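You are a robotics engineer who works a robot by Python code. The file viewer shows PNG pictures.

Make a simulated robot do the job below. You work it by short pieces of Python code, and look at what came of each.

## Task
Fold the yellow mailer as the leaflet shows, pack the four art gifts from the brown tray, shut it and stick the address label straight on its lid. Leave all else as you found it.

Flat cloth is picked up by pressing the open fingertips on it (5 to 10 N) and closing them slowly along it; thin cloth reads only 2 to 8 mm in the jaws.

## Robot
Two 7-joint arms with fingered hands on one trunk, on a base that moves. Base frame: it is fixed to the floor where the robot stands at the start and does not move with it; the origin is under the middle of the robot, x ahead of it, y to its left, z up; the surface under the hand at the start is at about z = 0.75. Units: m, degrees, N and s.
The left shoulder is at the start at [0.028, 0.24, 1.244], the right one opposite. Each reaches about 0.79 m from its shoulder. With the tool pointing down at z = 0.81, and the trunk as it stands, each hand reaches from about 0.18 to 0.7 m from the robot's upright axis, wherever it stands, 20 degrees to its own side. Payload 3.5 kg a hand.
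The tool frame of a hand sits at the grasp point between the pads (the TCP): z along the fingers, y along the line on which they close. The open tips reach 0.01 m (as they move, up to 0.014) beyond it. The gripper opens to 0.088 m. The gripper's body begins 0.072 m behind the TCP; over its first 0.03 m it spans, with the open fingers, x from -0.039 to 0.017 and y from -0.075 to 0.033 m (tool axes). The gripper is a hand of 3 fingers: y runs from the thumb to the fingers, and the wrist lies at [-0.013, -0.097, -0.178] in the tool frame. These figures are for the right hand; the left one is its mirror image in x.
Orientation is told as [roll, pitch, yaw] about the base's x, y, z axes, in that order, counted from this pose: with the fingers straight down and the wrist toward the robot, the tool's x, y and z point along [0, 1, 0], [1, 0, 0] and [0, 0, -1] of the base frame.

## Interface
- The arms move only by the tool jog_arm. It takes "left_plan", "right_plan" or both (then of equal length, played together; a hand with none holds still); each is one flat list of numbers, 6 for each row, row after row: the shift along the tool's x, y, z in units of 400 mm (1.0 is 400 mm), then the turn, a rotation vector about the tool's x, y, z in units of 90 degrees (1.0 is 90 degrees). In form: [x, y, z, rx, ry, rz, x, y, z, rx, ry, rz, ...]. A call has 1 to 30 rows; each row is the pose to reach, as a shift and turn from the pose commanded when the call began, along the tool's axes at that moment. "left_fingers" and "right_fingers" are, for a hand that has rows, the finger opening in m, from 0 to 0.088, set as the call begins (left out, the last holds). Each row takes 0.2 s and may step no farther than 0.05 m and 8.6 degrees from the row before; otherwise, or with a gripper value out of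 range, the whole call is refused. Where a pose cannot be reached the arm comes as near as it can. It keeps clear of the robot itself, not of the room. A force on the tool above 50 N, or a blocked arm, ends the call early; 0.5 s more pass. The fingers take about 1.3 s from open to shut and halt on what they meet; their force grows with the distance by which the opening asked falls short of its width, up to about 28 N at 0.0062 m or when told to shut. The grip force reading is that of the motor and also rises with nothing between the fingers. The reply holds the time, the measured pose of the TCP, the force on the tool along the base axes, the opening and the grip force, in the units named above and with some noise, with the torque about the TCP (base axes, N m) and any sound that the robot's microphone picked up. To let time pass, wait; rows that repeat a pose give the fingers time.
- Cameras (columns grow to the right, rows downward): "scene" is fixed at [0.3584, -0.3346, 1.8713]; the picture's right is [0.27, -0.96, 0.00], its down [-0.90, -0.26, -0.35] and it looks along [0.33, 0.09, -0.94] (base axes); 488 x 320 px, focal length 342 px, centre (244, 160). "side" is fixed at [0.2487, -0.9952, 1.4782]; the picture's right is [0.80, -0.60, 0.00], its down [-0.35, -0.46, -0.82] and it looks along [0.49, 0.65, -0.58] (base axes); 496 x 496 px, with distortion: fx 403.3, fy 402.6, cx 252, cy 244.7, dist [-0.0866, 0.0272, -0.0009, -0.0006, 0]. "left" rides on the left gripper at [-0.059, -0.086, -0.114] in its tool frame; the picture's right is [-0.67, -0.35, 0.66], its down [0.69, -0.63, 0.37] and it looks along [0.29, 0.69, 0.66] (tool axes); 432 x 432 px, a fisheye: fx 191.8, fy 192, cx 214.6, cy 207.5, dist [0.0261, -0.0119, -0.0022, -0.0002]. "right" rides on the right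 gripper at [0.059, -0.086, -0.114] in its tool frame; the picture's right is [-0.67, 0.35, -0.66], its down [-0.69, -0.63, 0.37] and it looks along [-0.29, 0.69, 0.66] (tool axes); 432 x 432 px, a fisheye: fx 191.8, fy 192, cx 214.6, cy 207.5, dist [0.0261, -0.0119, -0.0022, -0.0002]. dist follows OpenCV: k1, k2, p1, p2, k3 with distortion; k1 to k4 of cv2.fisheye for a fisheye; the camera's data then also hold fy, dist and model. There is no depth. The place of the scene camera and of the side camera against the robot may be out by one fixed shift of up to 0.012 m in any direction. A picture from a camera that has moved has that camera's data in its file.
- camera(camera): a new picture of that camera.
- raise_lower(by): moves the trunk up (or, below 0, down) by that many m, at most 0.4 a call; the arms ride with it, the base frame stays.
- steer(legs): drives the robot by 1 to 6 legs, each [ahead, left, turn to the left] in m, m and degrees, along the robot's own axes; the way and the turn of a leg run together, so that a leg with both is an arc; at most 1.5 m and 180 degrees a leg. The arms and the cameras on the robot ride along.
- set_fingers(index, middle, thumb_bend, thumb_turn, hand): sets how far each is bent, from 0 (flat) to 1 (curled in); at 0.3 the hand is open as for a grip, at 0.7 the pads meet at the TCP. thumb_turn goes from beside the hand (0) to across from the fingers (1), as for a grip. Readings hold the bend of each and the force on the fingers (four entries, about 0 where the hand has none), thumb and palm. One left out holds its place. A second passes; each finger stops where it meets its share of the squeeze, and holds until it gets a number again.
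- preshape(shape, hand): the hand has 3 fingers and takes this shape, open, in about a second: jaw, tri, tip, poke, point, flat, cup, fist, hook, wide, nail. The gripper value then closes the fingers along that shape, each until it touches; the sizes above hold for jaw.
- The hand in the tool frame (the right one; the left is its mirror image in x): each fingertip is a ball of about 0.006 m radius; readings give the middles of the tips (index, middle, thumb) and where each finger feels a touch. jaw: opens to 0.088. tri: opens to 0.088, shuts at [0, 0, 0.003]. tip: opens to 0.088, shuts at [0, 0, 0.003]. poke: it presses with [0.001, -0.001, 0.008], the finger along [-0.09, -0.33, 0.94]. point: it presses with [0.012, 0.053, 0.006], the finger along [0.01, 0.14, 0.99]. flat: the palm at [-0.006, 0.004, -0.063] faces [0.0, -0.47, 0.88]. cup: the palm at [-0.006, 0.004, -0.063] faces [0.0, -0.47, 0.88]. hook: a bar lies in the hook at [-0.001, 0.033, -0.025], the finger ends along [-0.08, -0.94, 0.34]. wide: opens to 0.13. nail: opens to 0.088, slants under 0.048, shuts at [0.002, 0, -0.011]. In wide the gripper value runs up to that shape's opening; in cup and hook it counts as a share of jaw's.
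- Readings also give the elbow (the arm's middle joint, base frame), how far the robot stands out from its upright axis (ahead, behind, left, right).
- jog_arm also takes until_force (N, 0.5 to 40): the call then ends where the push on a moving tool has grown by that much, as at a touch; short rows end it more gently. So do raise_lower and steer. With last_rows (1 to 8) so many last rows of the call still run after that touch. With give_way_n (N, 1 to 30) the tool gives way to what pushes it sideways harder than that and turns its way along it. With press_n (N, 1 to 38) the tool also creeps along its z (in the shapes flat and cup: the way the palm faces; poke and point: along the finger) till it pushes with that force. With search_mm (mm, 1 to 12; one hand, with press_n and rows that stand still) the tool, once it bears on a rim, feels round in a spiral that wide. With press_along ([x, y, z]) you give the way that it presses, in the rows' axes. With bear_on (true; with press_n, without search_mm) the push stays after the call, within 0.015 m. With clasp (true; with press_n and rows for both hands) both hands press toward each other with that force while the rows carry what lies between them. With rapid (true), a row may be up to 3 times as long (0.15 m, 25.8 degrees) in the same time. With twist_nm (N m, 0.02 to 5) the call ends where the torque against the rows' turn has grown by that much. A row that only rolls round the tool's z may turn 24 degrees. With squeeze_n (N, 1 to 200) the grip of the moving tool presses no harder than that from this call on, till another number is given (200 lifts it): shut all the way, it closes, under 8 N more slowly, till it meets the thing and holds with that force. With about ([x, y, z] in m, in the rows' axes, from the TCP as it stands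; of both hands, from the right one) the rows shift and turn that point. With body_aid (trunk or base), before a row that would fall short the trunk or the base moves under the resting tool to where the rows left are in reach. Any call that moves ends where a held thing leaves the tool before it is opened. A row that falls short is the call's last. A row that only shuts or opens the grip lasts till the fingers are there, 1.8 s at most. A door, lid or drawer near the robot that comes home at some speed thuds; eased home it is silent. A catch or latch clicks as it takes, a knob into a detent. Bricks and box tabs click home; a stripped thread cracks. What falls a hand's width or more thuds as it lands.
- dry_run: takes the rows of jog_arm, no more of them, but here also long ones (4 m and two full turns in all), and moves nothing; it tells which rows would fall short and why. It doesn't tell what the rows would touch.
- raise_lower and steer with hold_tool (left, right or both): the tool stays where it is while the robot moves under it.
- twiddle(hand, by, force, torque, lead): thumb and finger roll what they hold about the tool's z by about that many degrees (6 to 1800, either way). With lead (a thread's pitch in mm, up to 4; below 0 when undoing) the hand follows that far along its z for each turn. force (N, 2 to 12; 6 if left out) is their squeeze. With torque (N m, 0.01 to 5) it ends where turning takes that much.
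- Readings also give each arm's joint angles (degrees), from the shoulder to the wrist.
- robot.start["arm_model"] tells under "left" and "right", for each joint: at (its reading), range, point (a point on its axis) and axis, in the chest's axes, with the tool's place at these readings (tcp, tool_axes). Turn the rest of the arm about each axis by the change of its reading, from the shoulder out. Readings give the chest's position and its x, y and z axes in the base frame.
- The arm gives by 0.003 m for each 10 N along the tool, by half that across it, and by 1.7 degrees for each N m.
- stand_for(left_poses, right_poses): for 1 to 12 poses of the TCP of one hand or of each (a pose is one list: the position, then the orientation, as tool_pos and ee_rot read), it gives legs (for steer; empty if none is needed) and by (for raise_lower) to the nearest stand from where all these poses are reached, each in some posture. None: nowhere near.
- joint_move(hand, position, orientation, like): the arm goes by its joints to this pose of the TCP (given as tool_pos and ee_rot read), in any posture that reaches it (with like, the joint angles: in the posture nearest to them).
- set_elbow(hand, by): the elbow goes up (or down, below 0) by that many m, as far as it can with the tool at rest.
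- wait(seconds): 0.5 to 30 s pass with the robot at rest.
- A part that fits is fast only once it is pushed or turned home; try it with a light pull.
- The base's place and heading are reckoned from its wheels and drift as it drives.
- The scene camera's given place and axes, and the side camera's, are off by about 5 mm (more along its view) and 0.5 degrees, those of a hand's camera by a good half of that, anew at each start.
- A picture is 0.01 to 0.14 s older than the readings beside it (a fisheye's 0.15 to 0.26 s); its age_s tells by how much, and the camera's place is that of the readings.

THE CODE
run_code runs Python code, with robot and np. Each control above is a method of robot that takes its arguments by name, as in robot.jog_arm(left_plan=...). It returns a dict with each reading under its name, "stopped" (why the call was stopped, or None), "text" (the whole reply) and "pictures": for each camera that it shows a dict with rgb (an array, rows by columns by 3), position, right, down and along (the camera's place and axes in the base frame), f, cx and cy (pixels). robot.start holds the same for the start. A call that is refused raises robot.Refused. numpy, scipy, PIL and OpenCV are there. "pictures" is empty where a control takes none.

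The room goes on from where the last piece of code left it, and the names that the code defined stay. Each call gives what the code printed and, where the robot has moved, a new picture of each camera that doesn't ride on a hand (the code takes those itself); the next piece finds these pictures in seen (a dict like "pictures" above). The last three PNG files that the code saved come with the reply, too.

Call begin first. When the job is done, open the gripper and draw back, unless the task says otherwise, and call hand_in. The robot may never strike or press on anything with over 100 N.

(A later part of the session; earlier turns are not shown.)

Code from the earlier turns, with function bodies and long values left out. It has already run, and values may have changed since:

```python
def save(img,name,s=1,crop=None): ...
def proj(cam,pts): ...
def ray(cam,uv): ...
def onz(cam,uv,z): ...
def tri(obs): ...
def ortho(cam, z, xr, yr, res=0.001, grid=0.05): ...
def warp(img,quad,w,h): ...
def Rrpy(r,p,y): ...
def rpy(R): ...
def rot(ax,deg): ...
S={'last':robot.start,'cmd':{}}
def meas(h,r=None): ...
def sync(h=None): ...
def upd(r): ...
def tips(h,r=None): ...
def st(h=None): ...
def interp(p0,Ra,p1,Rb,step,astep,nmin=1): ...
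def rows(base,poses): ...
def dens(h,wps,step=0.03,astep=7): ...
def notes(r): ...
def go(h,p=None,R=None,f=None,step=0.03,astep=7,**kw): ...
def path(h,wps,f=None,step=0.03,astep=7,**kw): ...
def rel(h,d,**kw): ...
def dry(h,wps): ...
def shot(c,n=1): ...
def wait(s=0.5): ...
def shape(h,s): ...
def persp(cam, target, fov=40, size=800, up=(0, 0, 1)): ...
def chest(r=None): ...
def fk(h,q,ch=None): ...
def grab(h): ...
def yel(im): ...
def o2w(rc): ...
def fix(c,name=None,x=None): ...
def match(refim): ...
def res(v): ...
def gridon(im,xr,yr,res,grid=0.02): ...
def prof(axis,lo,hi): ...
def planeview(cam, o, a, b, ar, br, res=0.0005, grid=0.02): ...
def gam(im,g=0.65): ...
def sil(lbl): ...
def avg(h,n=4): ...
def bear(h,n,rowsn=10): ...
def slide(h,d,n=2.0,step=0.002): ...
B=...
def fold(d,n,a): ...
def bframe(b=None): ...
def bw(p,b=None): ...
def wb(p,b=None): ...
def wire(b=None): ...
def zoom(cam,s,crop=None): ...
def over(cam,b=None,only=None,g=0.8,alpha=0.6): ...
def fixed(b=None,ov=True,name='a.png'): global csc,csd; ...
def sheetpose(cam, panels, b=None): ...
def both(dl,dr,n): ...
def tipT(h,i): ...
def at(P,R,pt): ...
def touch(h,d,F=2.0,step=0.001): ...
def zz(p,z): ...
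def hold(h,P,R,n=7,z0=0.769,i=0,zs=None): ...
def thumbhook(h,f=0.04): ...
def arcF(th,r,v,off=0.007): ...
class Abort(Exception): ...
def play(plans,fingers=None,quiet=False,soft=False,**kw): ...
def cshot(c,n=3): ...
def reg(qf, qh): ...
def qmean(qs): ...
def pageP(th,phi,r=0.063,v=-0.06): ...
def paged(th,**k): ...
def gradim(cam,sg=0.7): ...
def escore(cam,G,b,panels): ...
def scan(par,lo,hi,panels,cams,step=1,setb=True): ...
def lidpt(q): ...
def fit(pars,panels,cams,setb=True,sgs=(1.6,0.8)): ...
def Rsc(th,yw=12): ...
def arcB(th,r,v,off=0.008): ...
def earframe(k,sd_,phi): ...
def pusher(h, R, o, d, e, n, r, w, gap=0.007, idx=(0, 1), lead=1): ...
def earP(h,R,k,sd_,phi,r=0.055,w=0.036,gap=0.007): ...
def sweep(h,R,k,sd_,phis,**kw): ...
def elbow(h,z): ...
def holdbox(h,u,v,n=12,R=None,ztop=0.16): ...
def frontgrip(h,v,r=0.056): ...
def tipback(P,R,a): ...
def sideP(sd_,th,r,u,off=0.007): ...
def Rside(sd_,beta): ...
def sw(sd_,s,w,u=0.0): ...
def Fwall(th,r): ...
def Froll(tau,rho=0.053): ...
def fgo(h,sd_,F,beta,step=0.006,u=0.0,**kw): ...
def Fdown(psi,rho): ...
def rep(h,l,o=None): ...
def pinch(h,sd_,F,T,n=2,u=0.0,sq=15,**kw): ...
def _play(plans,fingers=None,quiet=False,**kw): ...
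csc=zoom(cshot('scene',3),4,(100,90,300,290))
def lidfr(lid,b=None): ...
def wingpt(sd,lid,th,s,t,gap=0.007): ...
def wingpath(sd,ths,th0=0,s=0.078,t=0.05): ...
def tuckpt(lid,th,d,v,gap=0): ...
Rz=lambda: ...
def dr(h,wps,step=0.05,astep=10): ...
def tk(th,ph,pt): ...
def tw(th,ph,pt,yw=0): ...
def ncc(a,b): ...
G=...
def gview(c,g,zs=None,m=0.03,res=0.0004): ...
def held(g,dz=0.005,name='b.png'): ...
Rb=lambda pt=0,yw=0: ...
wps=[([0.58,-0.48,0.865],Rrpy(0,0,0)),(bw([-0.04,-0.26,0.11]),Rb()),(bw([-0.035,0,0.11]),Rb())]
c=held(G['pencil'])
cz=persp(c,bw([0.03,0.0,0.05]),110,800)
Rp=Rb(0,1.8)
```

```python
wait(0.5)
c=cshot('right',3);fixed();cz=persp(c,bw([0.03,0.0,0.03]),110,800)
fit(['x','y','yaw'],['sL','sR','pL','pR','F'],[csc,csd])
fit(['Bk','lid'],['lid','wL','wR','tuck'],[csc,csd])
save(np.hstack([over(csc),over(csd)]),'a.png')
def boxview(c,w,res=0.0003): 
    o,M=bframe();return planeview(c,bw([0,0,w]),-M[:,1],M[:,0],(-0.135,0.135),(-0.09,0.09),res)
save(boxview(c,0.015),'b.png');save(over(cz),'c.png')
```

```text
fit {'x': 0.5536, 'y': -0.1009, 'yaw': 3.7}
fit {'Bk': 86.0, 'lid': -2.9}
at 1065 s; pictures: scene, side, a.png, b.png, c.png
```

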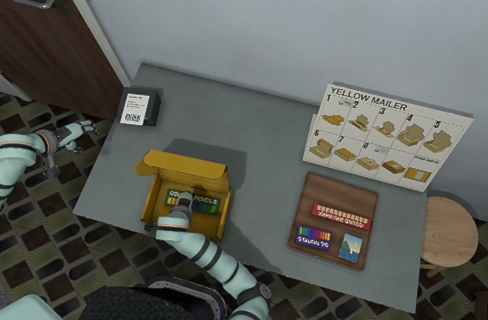

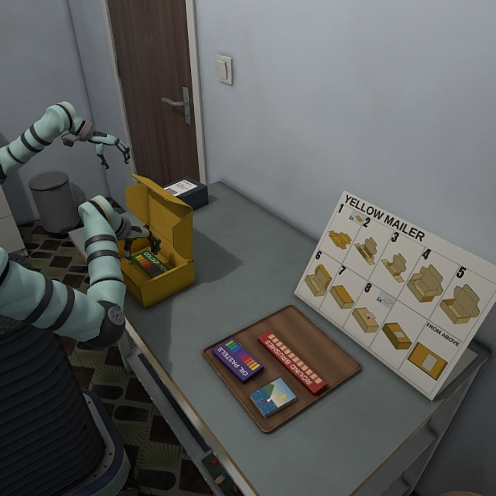

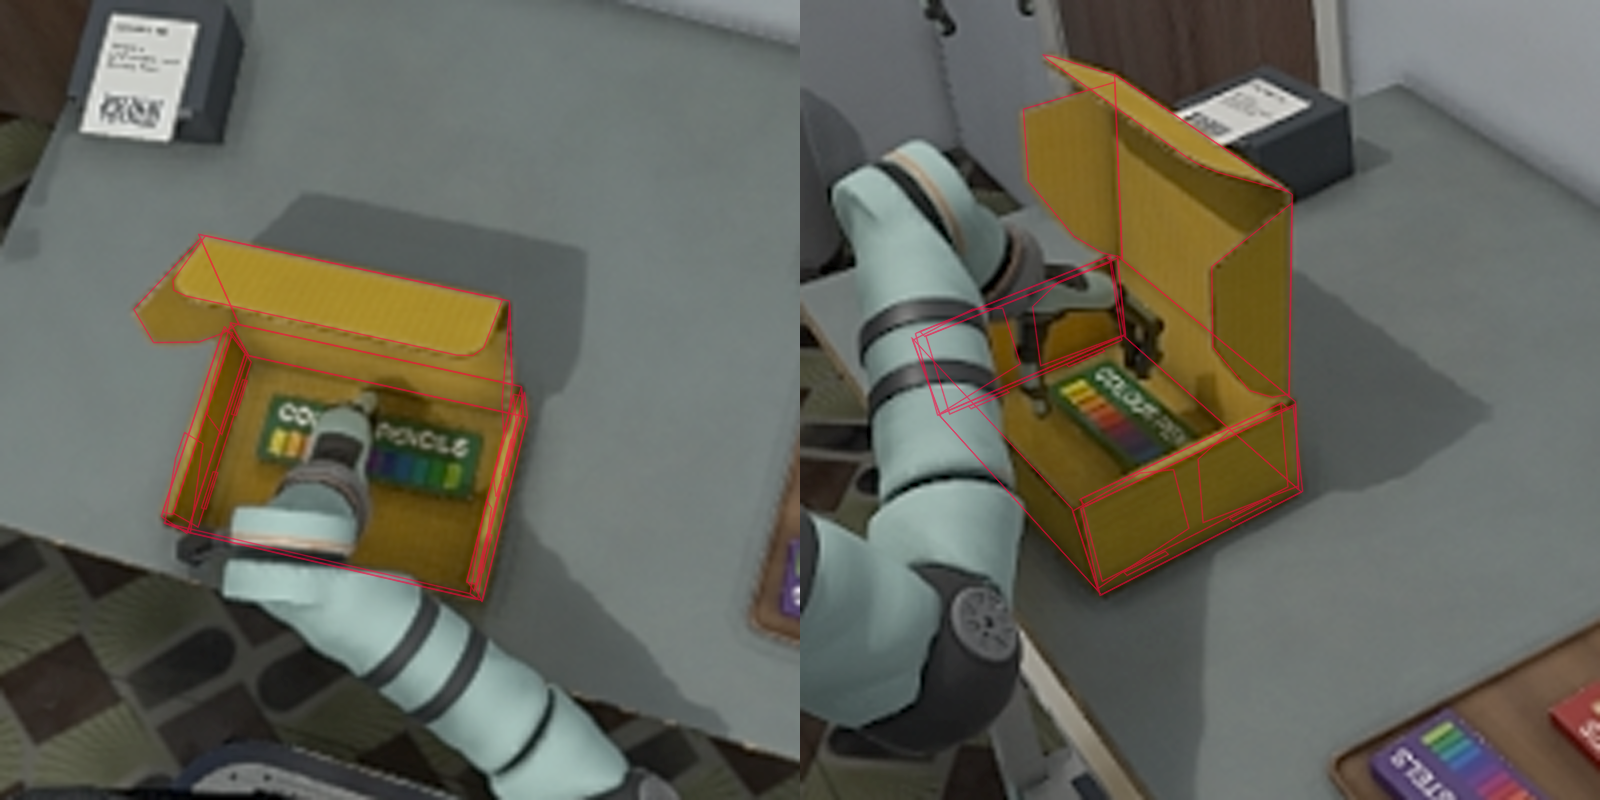

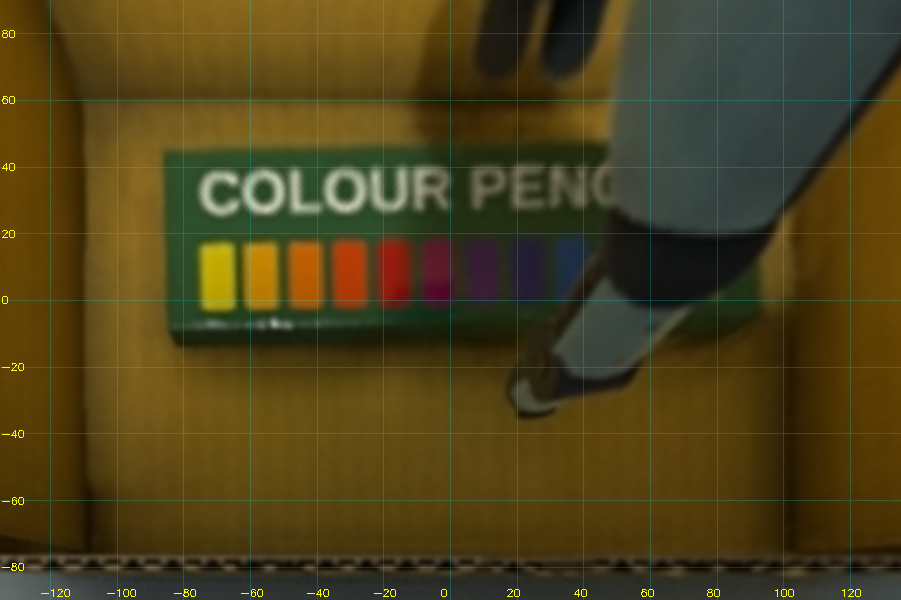

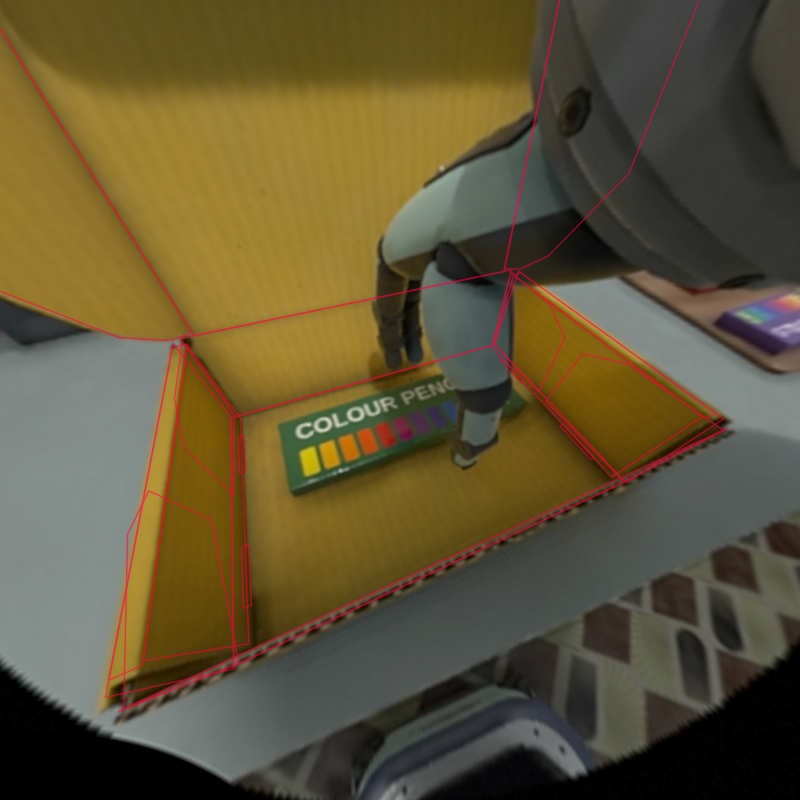

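```python
def totray(g,f,z=0.80,yaw=None):
    Rg=Rrpy(0,0,g['yaw'] if yaw is None else yaw)
    wps=[(bw([-0.04,wb(S['cmd']['right'][0])[1],0.11]),None),(bw([-0.045,-0.26,0.11]),Rb()),([0.56,-0.46,0.86],Rrpy(0,0,0)),([g['x'],g['y'],0.84],Rg),([g['x'],g['y'],z],Rg)]
    path('right',wps[:3],f=f);path('right',wps[3:]);wait(0.5);st('right')
    c=cshot('right',3);save(c['rgb'],'a.png',2);save(gview(c,g),'b.png',1.5);return c
G['brush'].update(x=0.663,y=-0.588,z=0.772)
c=totray(G['brush'],0.056)
```

```text
R p [0.661, -0.5854, 0.8003] rot [-0.2, -0.1, -0.2] F [-0.2, -0.7, -1.4] w 0.0557 ff [0.1, 0.0, 0.1, 0.0, 0.0, 0.0] q [29, 52, -4, 73, 71, -68, 17]
at 1072 s; pictures: scene, side, a.png, b.png
```

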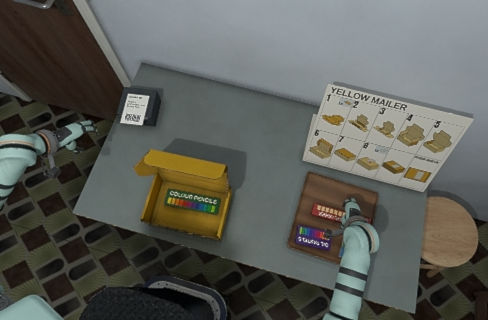

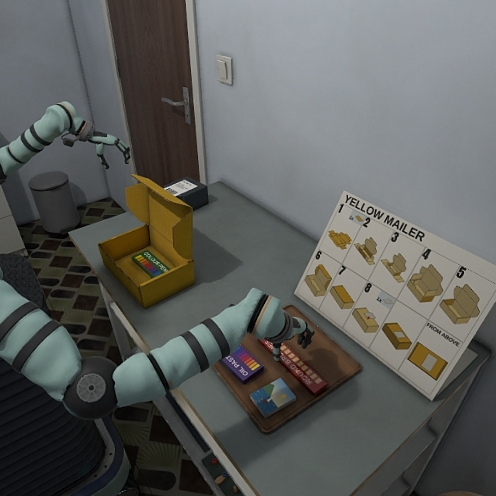

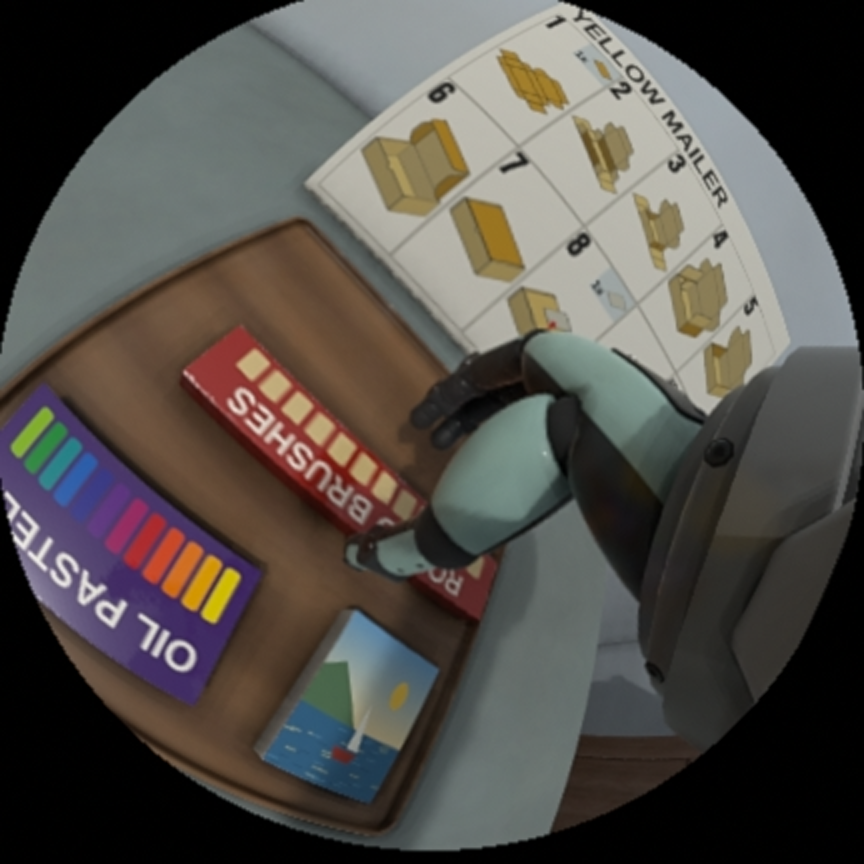

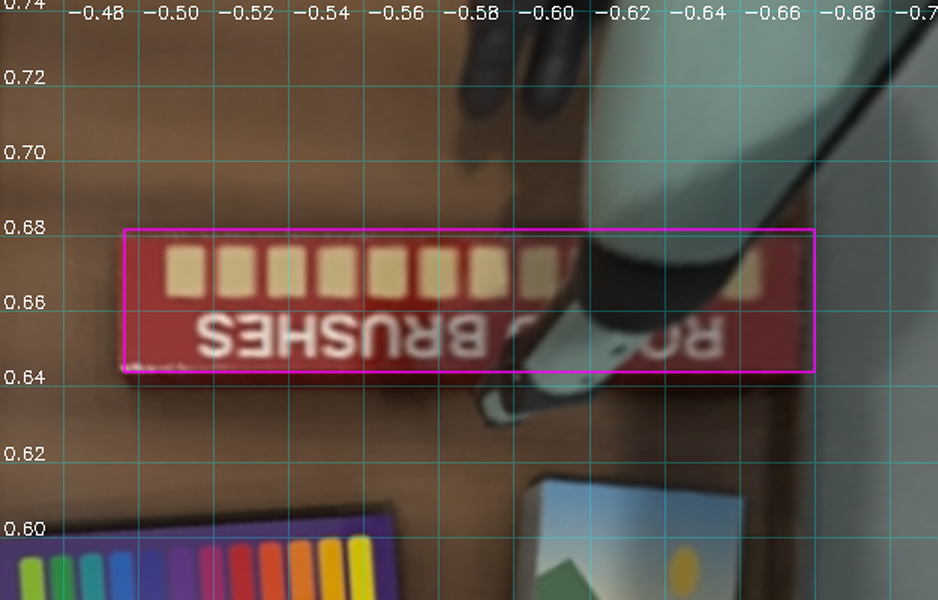

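```python
def pick(x,y,z=0.7655,sq=12):
    go('right',[x,y,z+0.014],step=0.012)
    r=touch('right',[0,0,-0.014],2.0,0.002);st('right')
    if r['stopped']: print('STOP early');
    if meas('right')[0][2]>z+0.003: raise Abort('high')
    p,R=S['cmd']['right'];play({'right':[(p,R)]*4},{'right':0.0},squeeze_n=sq)
    st('right');print(np.round(tips('right'),4),S['last']['right_touch'])
    rel('right',[0,0,0.02],step=0.005)
    rel('right',[0,0,0.07],step=0.015);wait(2);st('right')
pick(0.6635,-0.587)
wps=[([0.58,-0.48,0.865],Rrpy(0,0,0)),(bw([-0.04,-0.26,0.11]),Rb()),(bw([-0.035,0,0.11]),Rb())]
path('right',wps,step=0.025)
wait(0.5);c=held(G['brush'],0.004);fixed()
```

```text
R p [0.6645, -0.5878, 0.7646] rot [-0.2, -0.1, -0.2] F [0.1, -0.2, 0.1] w 0.0557 ff [0.0, 0.1, 0.0, 0.1, 0.1, 0.1] q [30, 49, -5, 68, 69, -63, 11]
R p [0.6646, -0.5876, 0.7648] rot [-0.2, -0.1, -0.2] F [0.2, 0.6, 0.5] w 0.0286 ff [8.7, 3.6, 0.1, 0.0, 12.2, 0.0] q [30, 49, -5, 68, 69, -63, 11]
[[ 0.6821 -0.5826  0.7601]
 [ 0.6838 -0.5969  0.7608]
 [ 0.6387 -0.5879  0.7621]] [[0.0052, 0.0147, 0.0041], [-0.0091, 0.0146, 0.0025], [0.0002, -0.0234, 0.0029]]
R p [0.6646, -0.5878, 0.8559] rot [-0.2, -0.1, -0.2] F [0.7, 0.1, -0.1] w 0.0293 ff [9.0, 3.3, 0.1, 0.0, 12.4, 0.1] q [31, 56, -2, 77, 76, -77, 22]
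at 1087 s; pictures: scene, side, b.png, a.png
```

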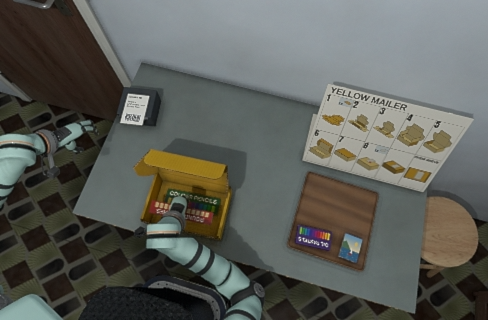

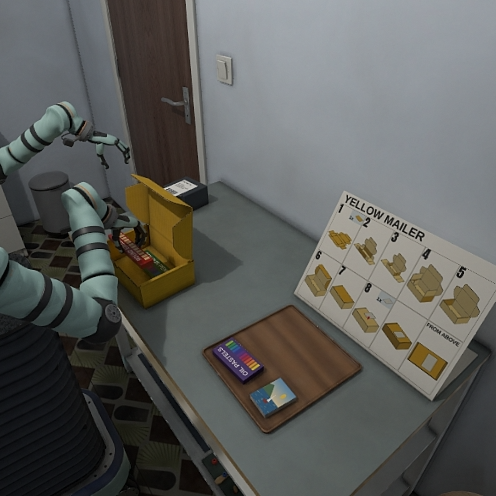

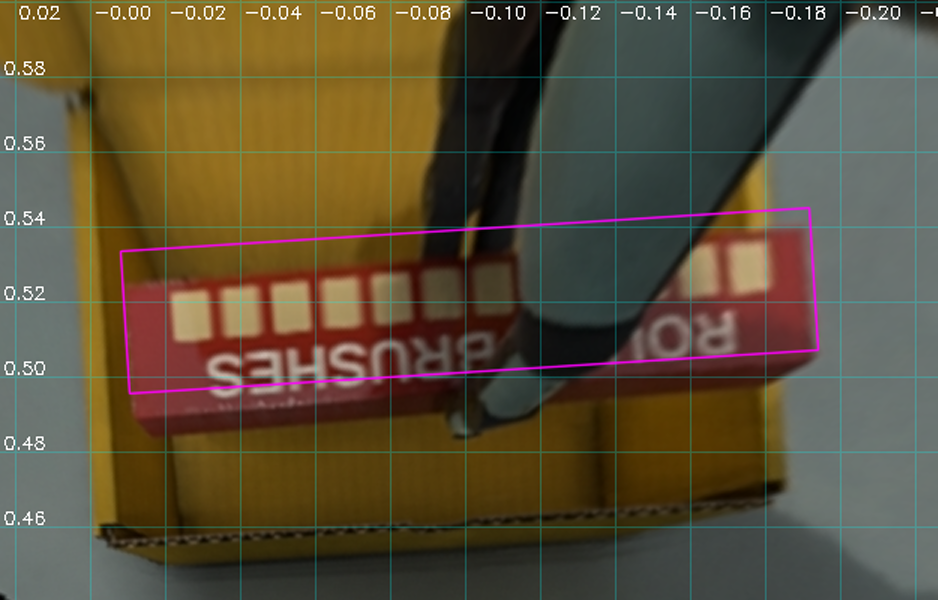

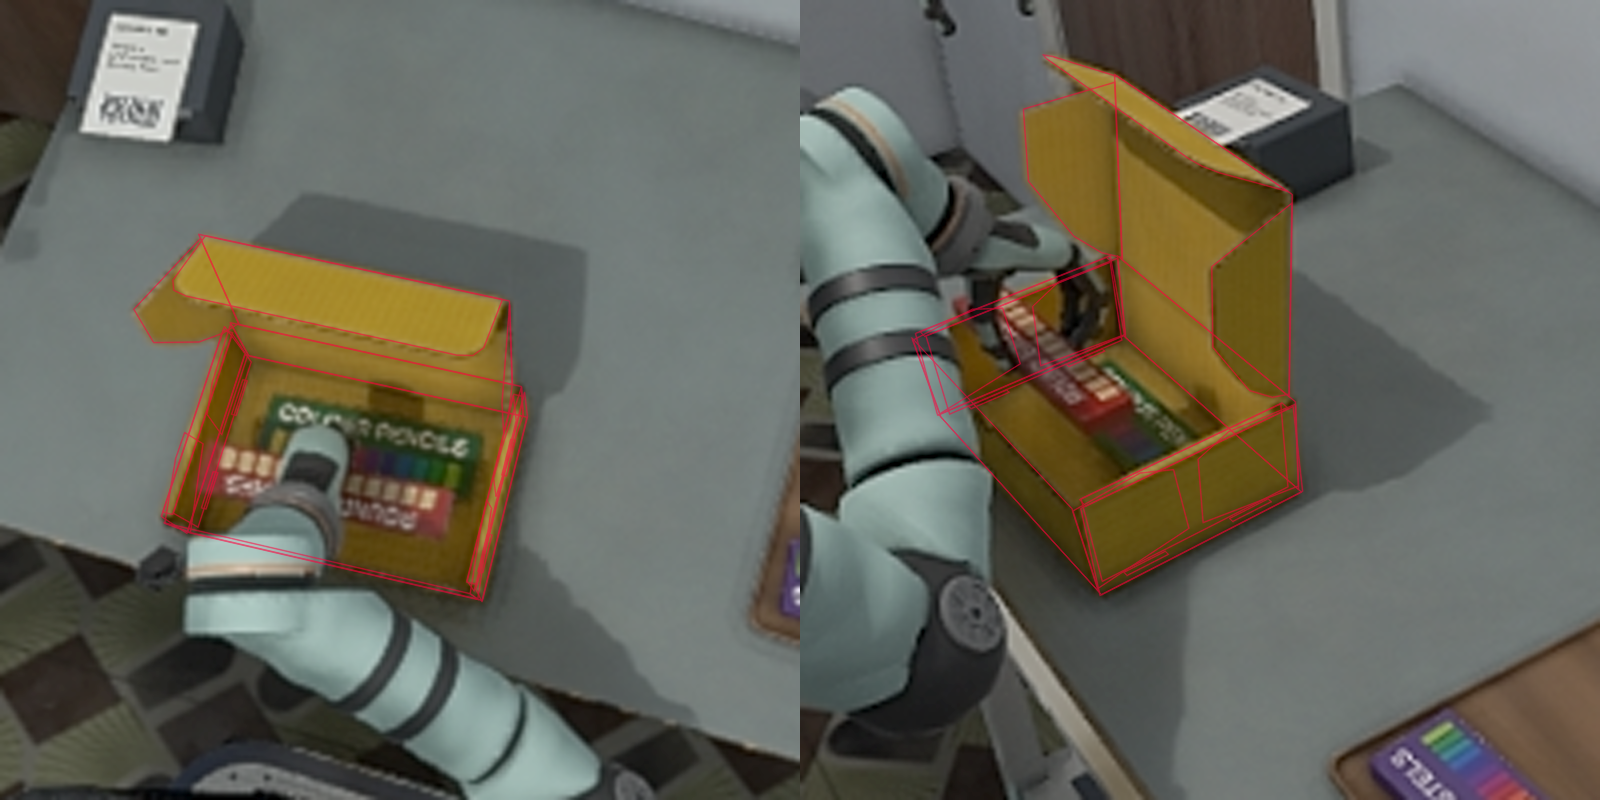

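```python
Rp=Rb(0,-0.8)
path('right',[(bw([0.0,-0.001,0.09]),Rp),(bw([0.0275,-0.001,0.065]),Rp),(bw([0.0275,-0.001,0.032]),Rp)],step=0.012)
st('right')
r=touch('right',[0,0,-0.012],2.0,0.001);st('right');print(np.round(wb(tips('right')),4))
```

```text
R p [0.5812, -0.0992, 0.7825] rot [-0.2, 0.0, 2.8] F [-0.8, 0.5, -0.5] w 0.0294 ff [9.3, 2.9, 0.1, 0.0, 12.3, 0.0] q [48, 17, -53, 97, 42, -105, 97]
  >> stopped in row 7 (right hand): touch
R p [0.5824, -0.1012, 0.7775] rot [-0.2, 0.0, 2.8] F [0.3, -0.2, 1.1] w 0.0299 ff [9.3, 3.0, 0.0, 0.1, 12.3, 0.0] q [48, 18, -53, 97, 41, -104, 97]
[[ 0.0469  0.003   0.0218]
 [ 0.0469 -0.0111  0.0226]
 [ 0.0016 -0.0017  0.0229]]
at 1092 s; pictures: scene, side
```

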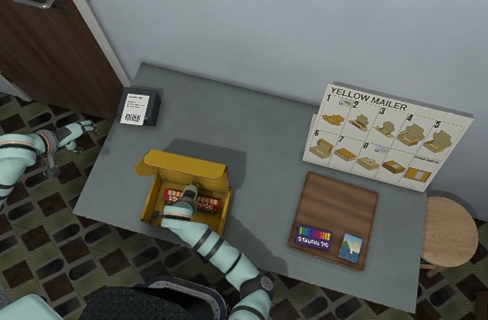

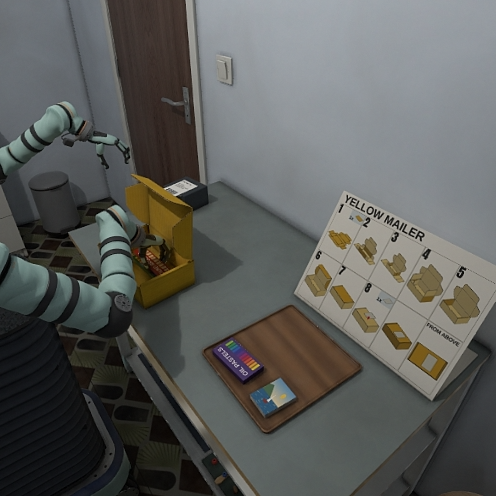

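```python
rel('right',[0,0,0.0005],step=0.002)
for f in [0.036,0.046]: go('right',f=f)
st('right')
rel('right',[0,0,0.028],step=0.006)
go('right',bw([-0.024,0.002,0.075]),Rb(),step=0.015)
p,R=S['cmd']['right'];play({'right':[(p,R)]*2},{'right':0.004})
print(np.round(wb(tips('right')),4))
go('right',bw([-0.025,0.002,0.04]),step=0.01);st('right')
r=touch('right',[0,0,-0.0265],1.5,0.002);st('right');print(np.round(wb(tips('right')),4))
c=cshot('right',2);save(over(persp(c,bw([0.02,0.0,0.02]),110,800)),'c.png');fixed()
```

```text
R p [0.5825, -0.1016, 0.7778] rot [-0.2, 0.0, 2.8] F [-1.8, 1.2, -0.9] w 0.0463 ff [0.0, 0.7, 0.0, 0.0, 0.0, 0.0] q [48, 18, -53, 97, 41, -104, 97]
[[-0.0163  0.0081  0.0709]
 [-0.016  -0.0058  0.0709]
 [-0.0336  0.0024  0.0719]]
R p [0.5278, -0.1014, 0.7906] rot [-0.2, -0.1, 3.7] F [-0.8, 0.2, -0.1] w 0.0022 ff [0.0, 0.0, 0.0, 0.0, 0.1, 0.0] q [42, 17, -54, 109, 42, -116, 102]
  >> stopped in row 14 (right hand): touch
R p [0.5264, -0.101, 0.7669] rot [-0.1, -0.1, 3.7] F [-0.6, 0.1, 1.0] w 0.0027 ff [0.0, 0.8, 0.0, 0.1, 0.1, 0.0] q [42, 18, -57, 106, 39, -110, 102]
[[-0.0192  0.0072  0.0115]
 [-0.0189 -0.0073  0.0125]
 [-0.0365  0.0016  0.0125]]
at 1104 s; pictures: scene, side, c.png, a.png
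```

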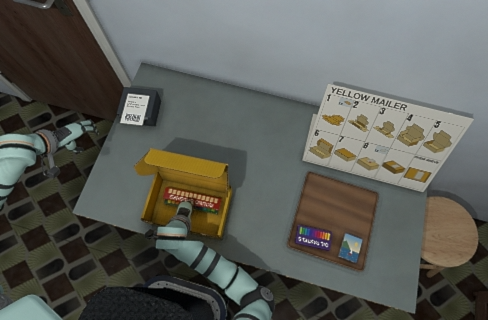

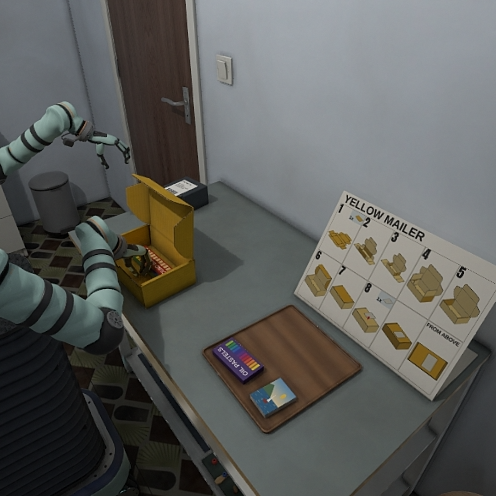

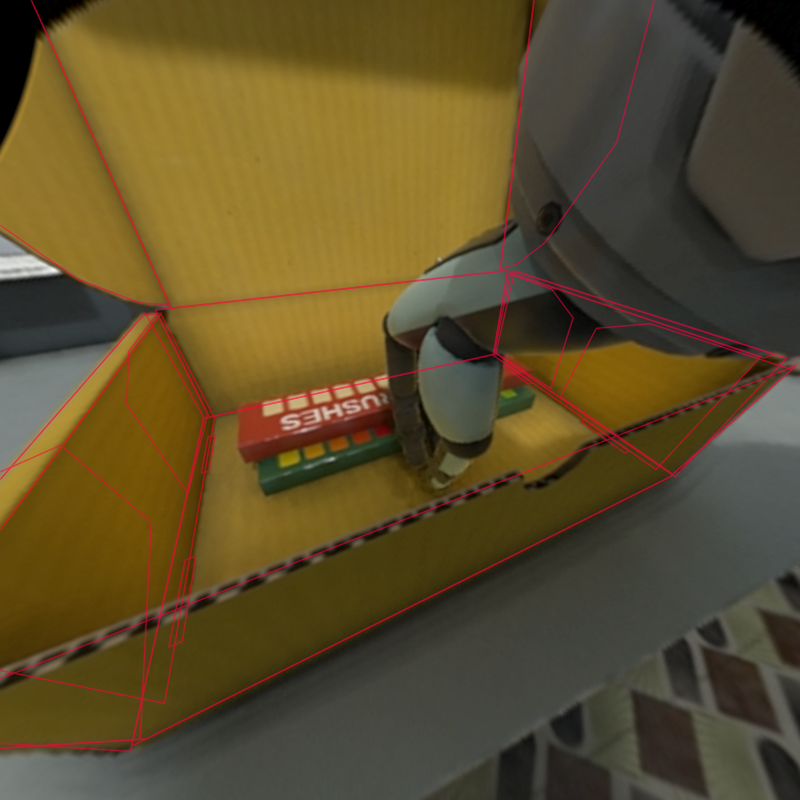

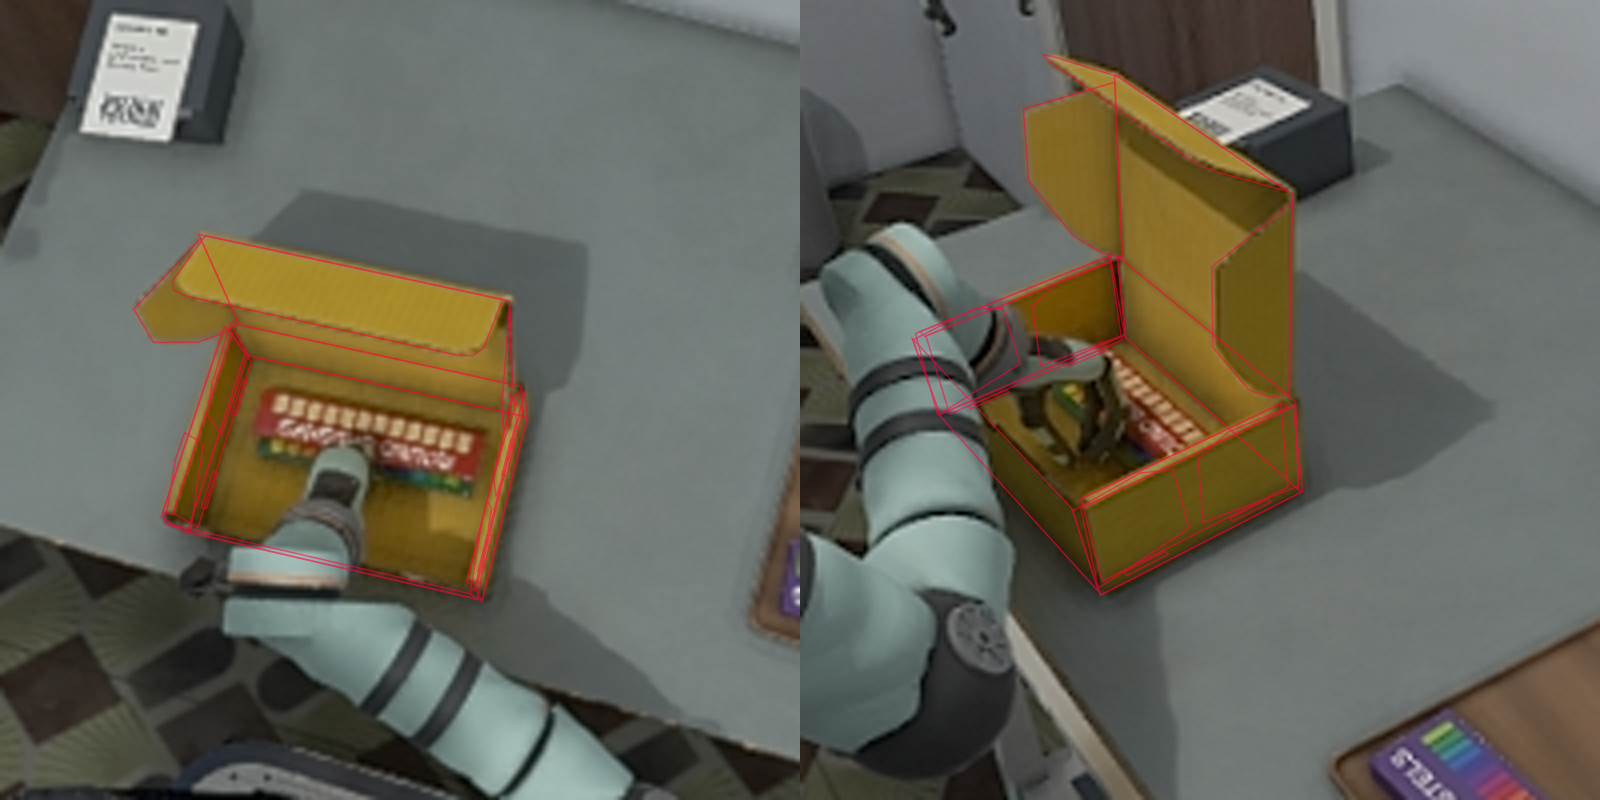

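```python
for u in [-0.018,-0.008,0.002,0.007]:
    go('right',bw([u,0.001,0.0155]),step=0.004);print(u,S['last']['right_finger forces'],S['last']['right_force'])
go('right',bw([-0.008,0.001,0.02]),step=0.008)
go('right',bw([-0.015,0.0,0.08]),step=0.015);wait(0.5)
c=cshot('right',3);fixed()
fit(['x','y','yaw'],['sL','sR','pL','pR','F'],[csc,csd])
save(np.hstack([over(csc),over(csd)]),'a.png');save(boxview(c,0.015),'b.png')
```

```text
-0.018 [0.0, 2.2, 0.0, 0.1, 0.1, 0.0] [-1.0, -0.2, 1.0]
-0.008 [0.0, 2.1, 0.0, 0.1, 0.0, 0.0] [-0.4, 0.6, 2.2]
0.002 [0.0, 2.2, 0.0, 0.0, 0.1, 0.0] [-1.1, -0.4, 1.8]
0.007 [0.0, 2.1, 0.1, 0.0, 0.1, 0.1] [-1.3, -0.3, 1.5]
fit {'x': 0.5649, 'y': -0.1025, 'yaw': 4.3}
at 1110 s; pictures: scene, side, a.png, b.png
```

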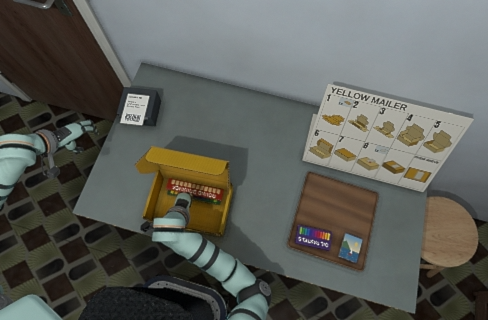

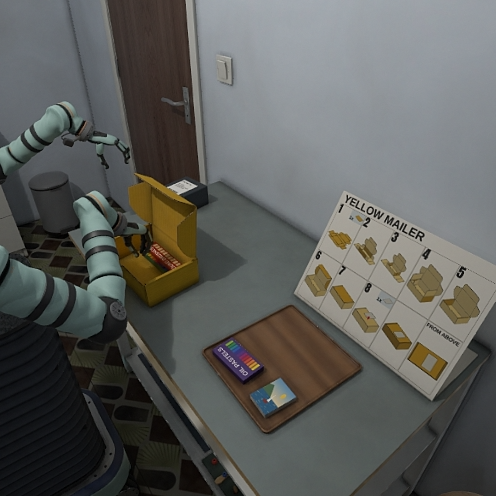

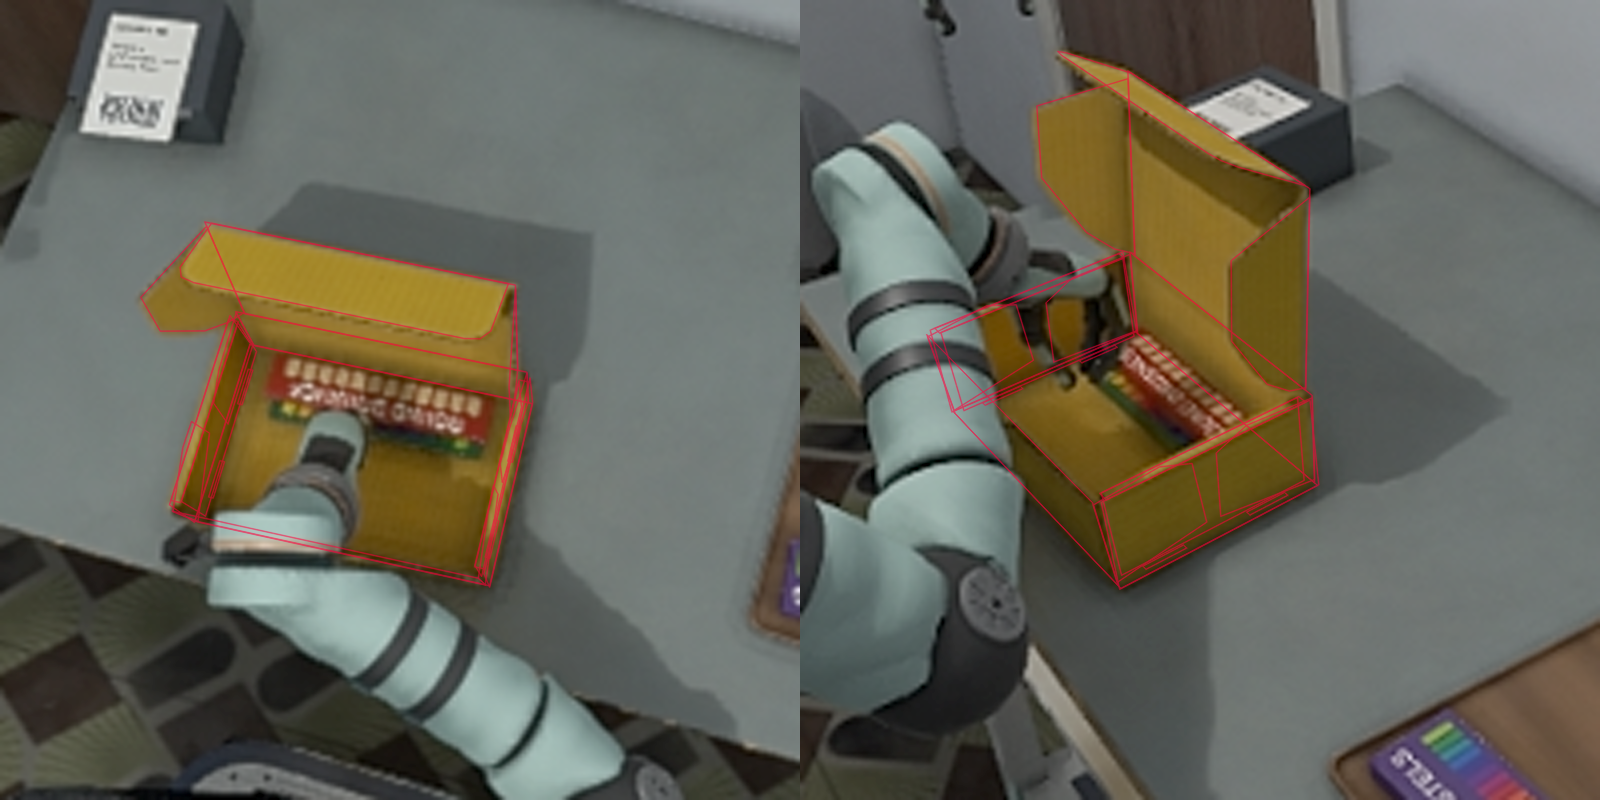

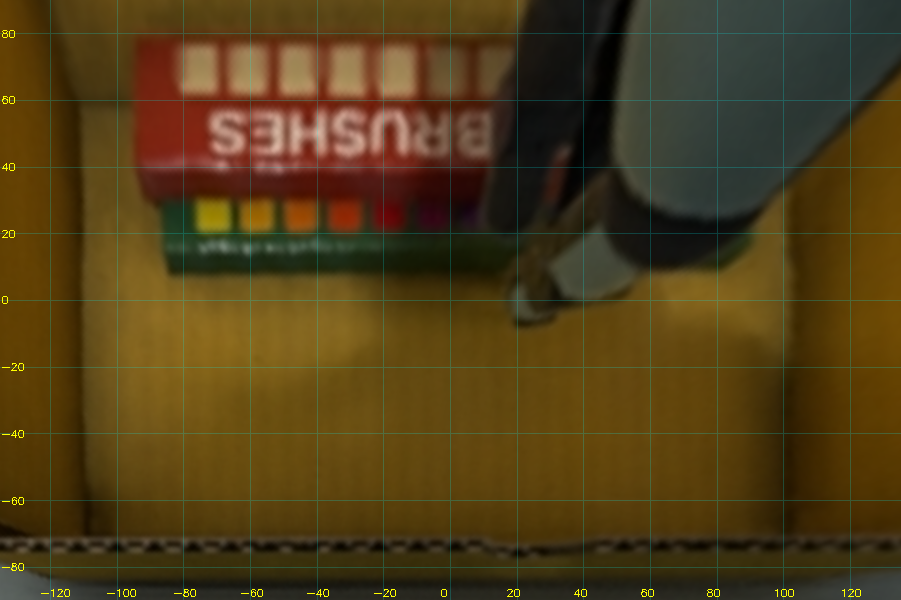

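```python
G['pastel'].update(x=0.575,y=-0.516,z=0.777)
c=totray(G['pastel'],0.074,z=0.805)
```

```text
R p [0.5749, -0.5159, 0.8033] rot [0.3, 0.1, 3.7] F [-0.3, 0.5, 0.0] w 0.073 ff [0.0, 0.0, 0.0, 0.0, 0.0, 0.0] q [11, 58, -5, 103, 68, -69, 34]
at 1116 s; pictures: scene, side, a.png, b.png
```

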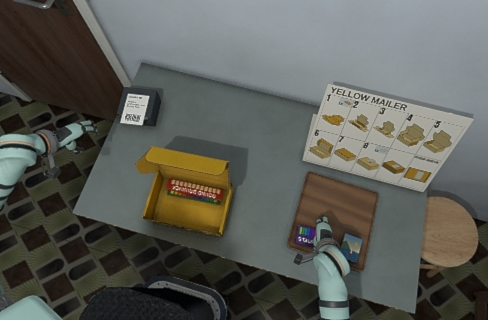

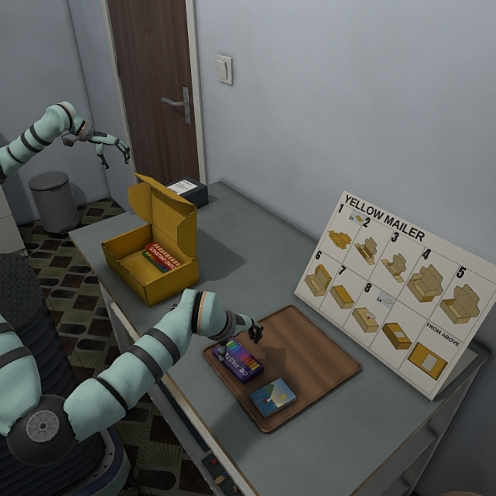

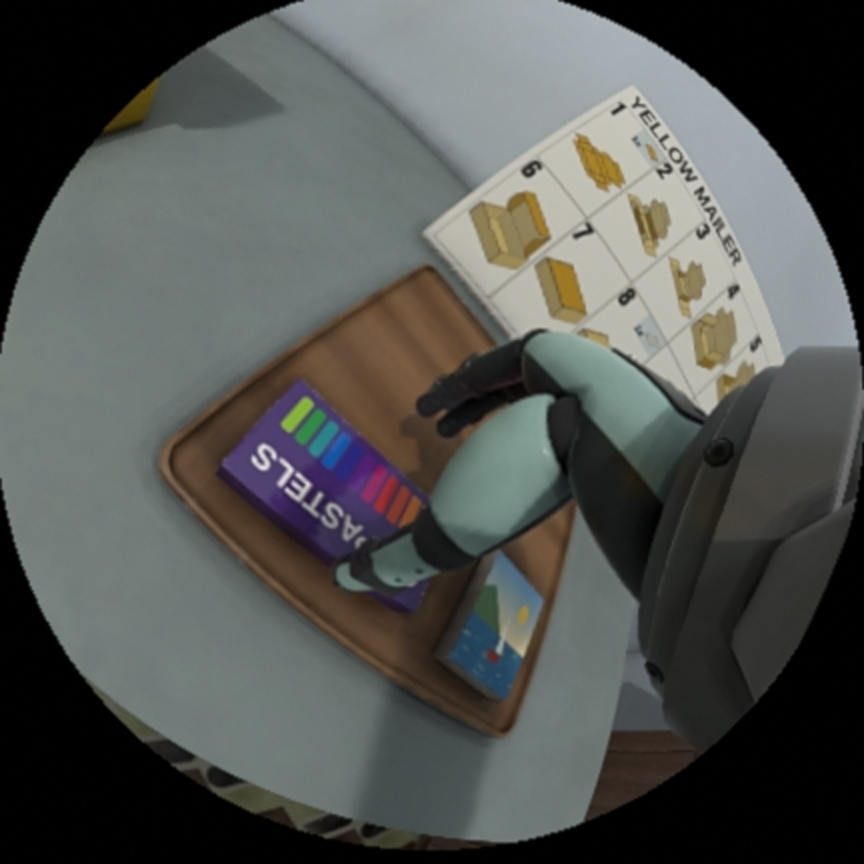

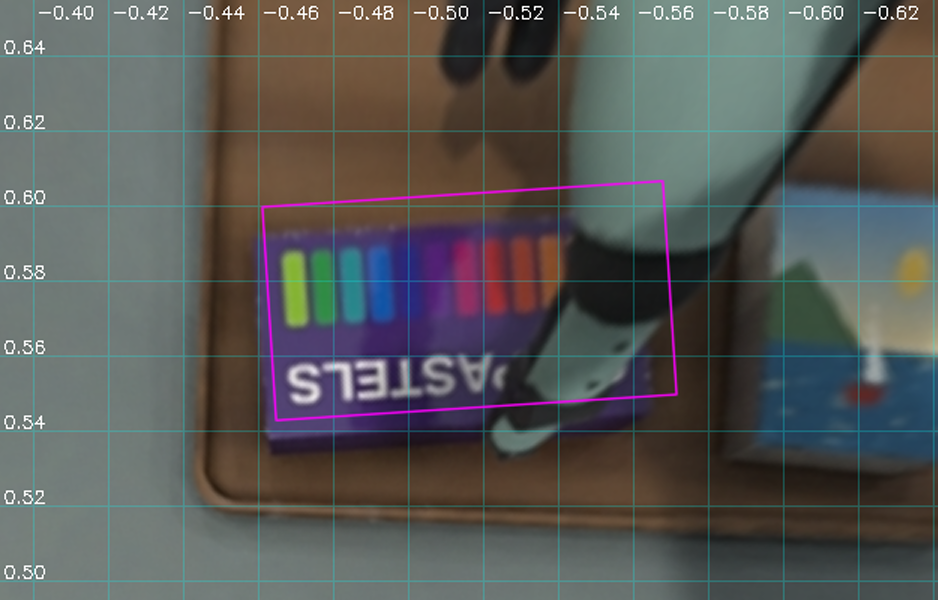

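```python
go('right',[0.5735,-0.515,0.795],Rrpy(0,0,3.5),f=0.069)
pick(0.5735,-0.515,z=0.767)
wps=[([0.55,-0.44,0.865],Rrpy(0,0,3)),(bw([-0.045,-0.26,0.11]),Rb()),(bw([-0.035,-0.04,0.11]),Rb())]
path('right',wps,step=0.025)
wait(0.5);c=held(G['pastel'],0.005);fixed()
```

```text
R p [0.5745, -0.5137, 0.7679] rot [0.3, 0.1, 3.7] F [0.7, -1.3, -0.5] w 0.0684 ff [0.0, 0.0, 0.1, 0.0, 0.0, 0.1] q [10, 54, -6, 99, 64, -65, 31]
R p [0.5745, -0.5136, 0.7683] rot [0.3, 0.1, 3.6] F [-0.8, 0.0, 0.5] w 0.0537 ff [7.4, 3.3, 0.1, 0.1, 10.9, 0.0] q [10, 54, -6, 99, 64, -65, 31]
[[ 0.6062 -0.5067  0.7642]
 [ 0.6079 -0.5209  0.7653]
 [ 0.5409 -0.516   0.7654]] [[0.0054, 0.0283, 0.0033], [-0.0091, 0.0282, 0.0025], [0.0, -0.0298, 0.0034]]
R p [0.5742, -0.5132, 0.8557] rot [0.3, 0.1, 3.8] F [0.3, -0.5, 0.0] w 0.0527 ff [7.8, 4.0, 0.0, 0.0, 11.8, 0.0] q [12, 64, -2, 108, 75, -75, 40]
at 1130 s; pictures: scene, side, b.png, a.png
```

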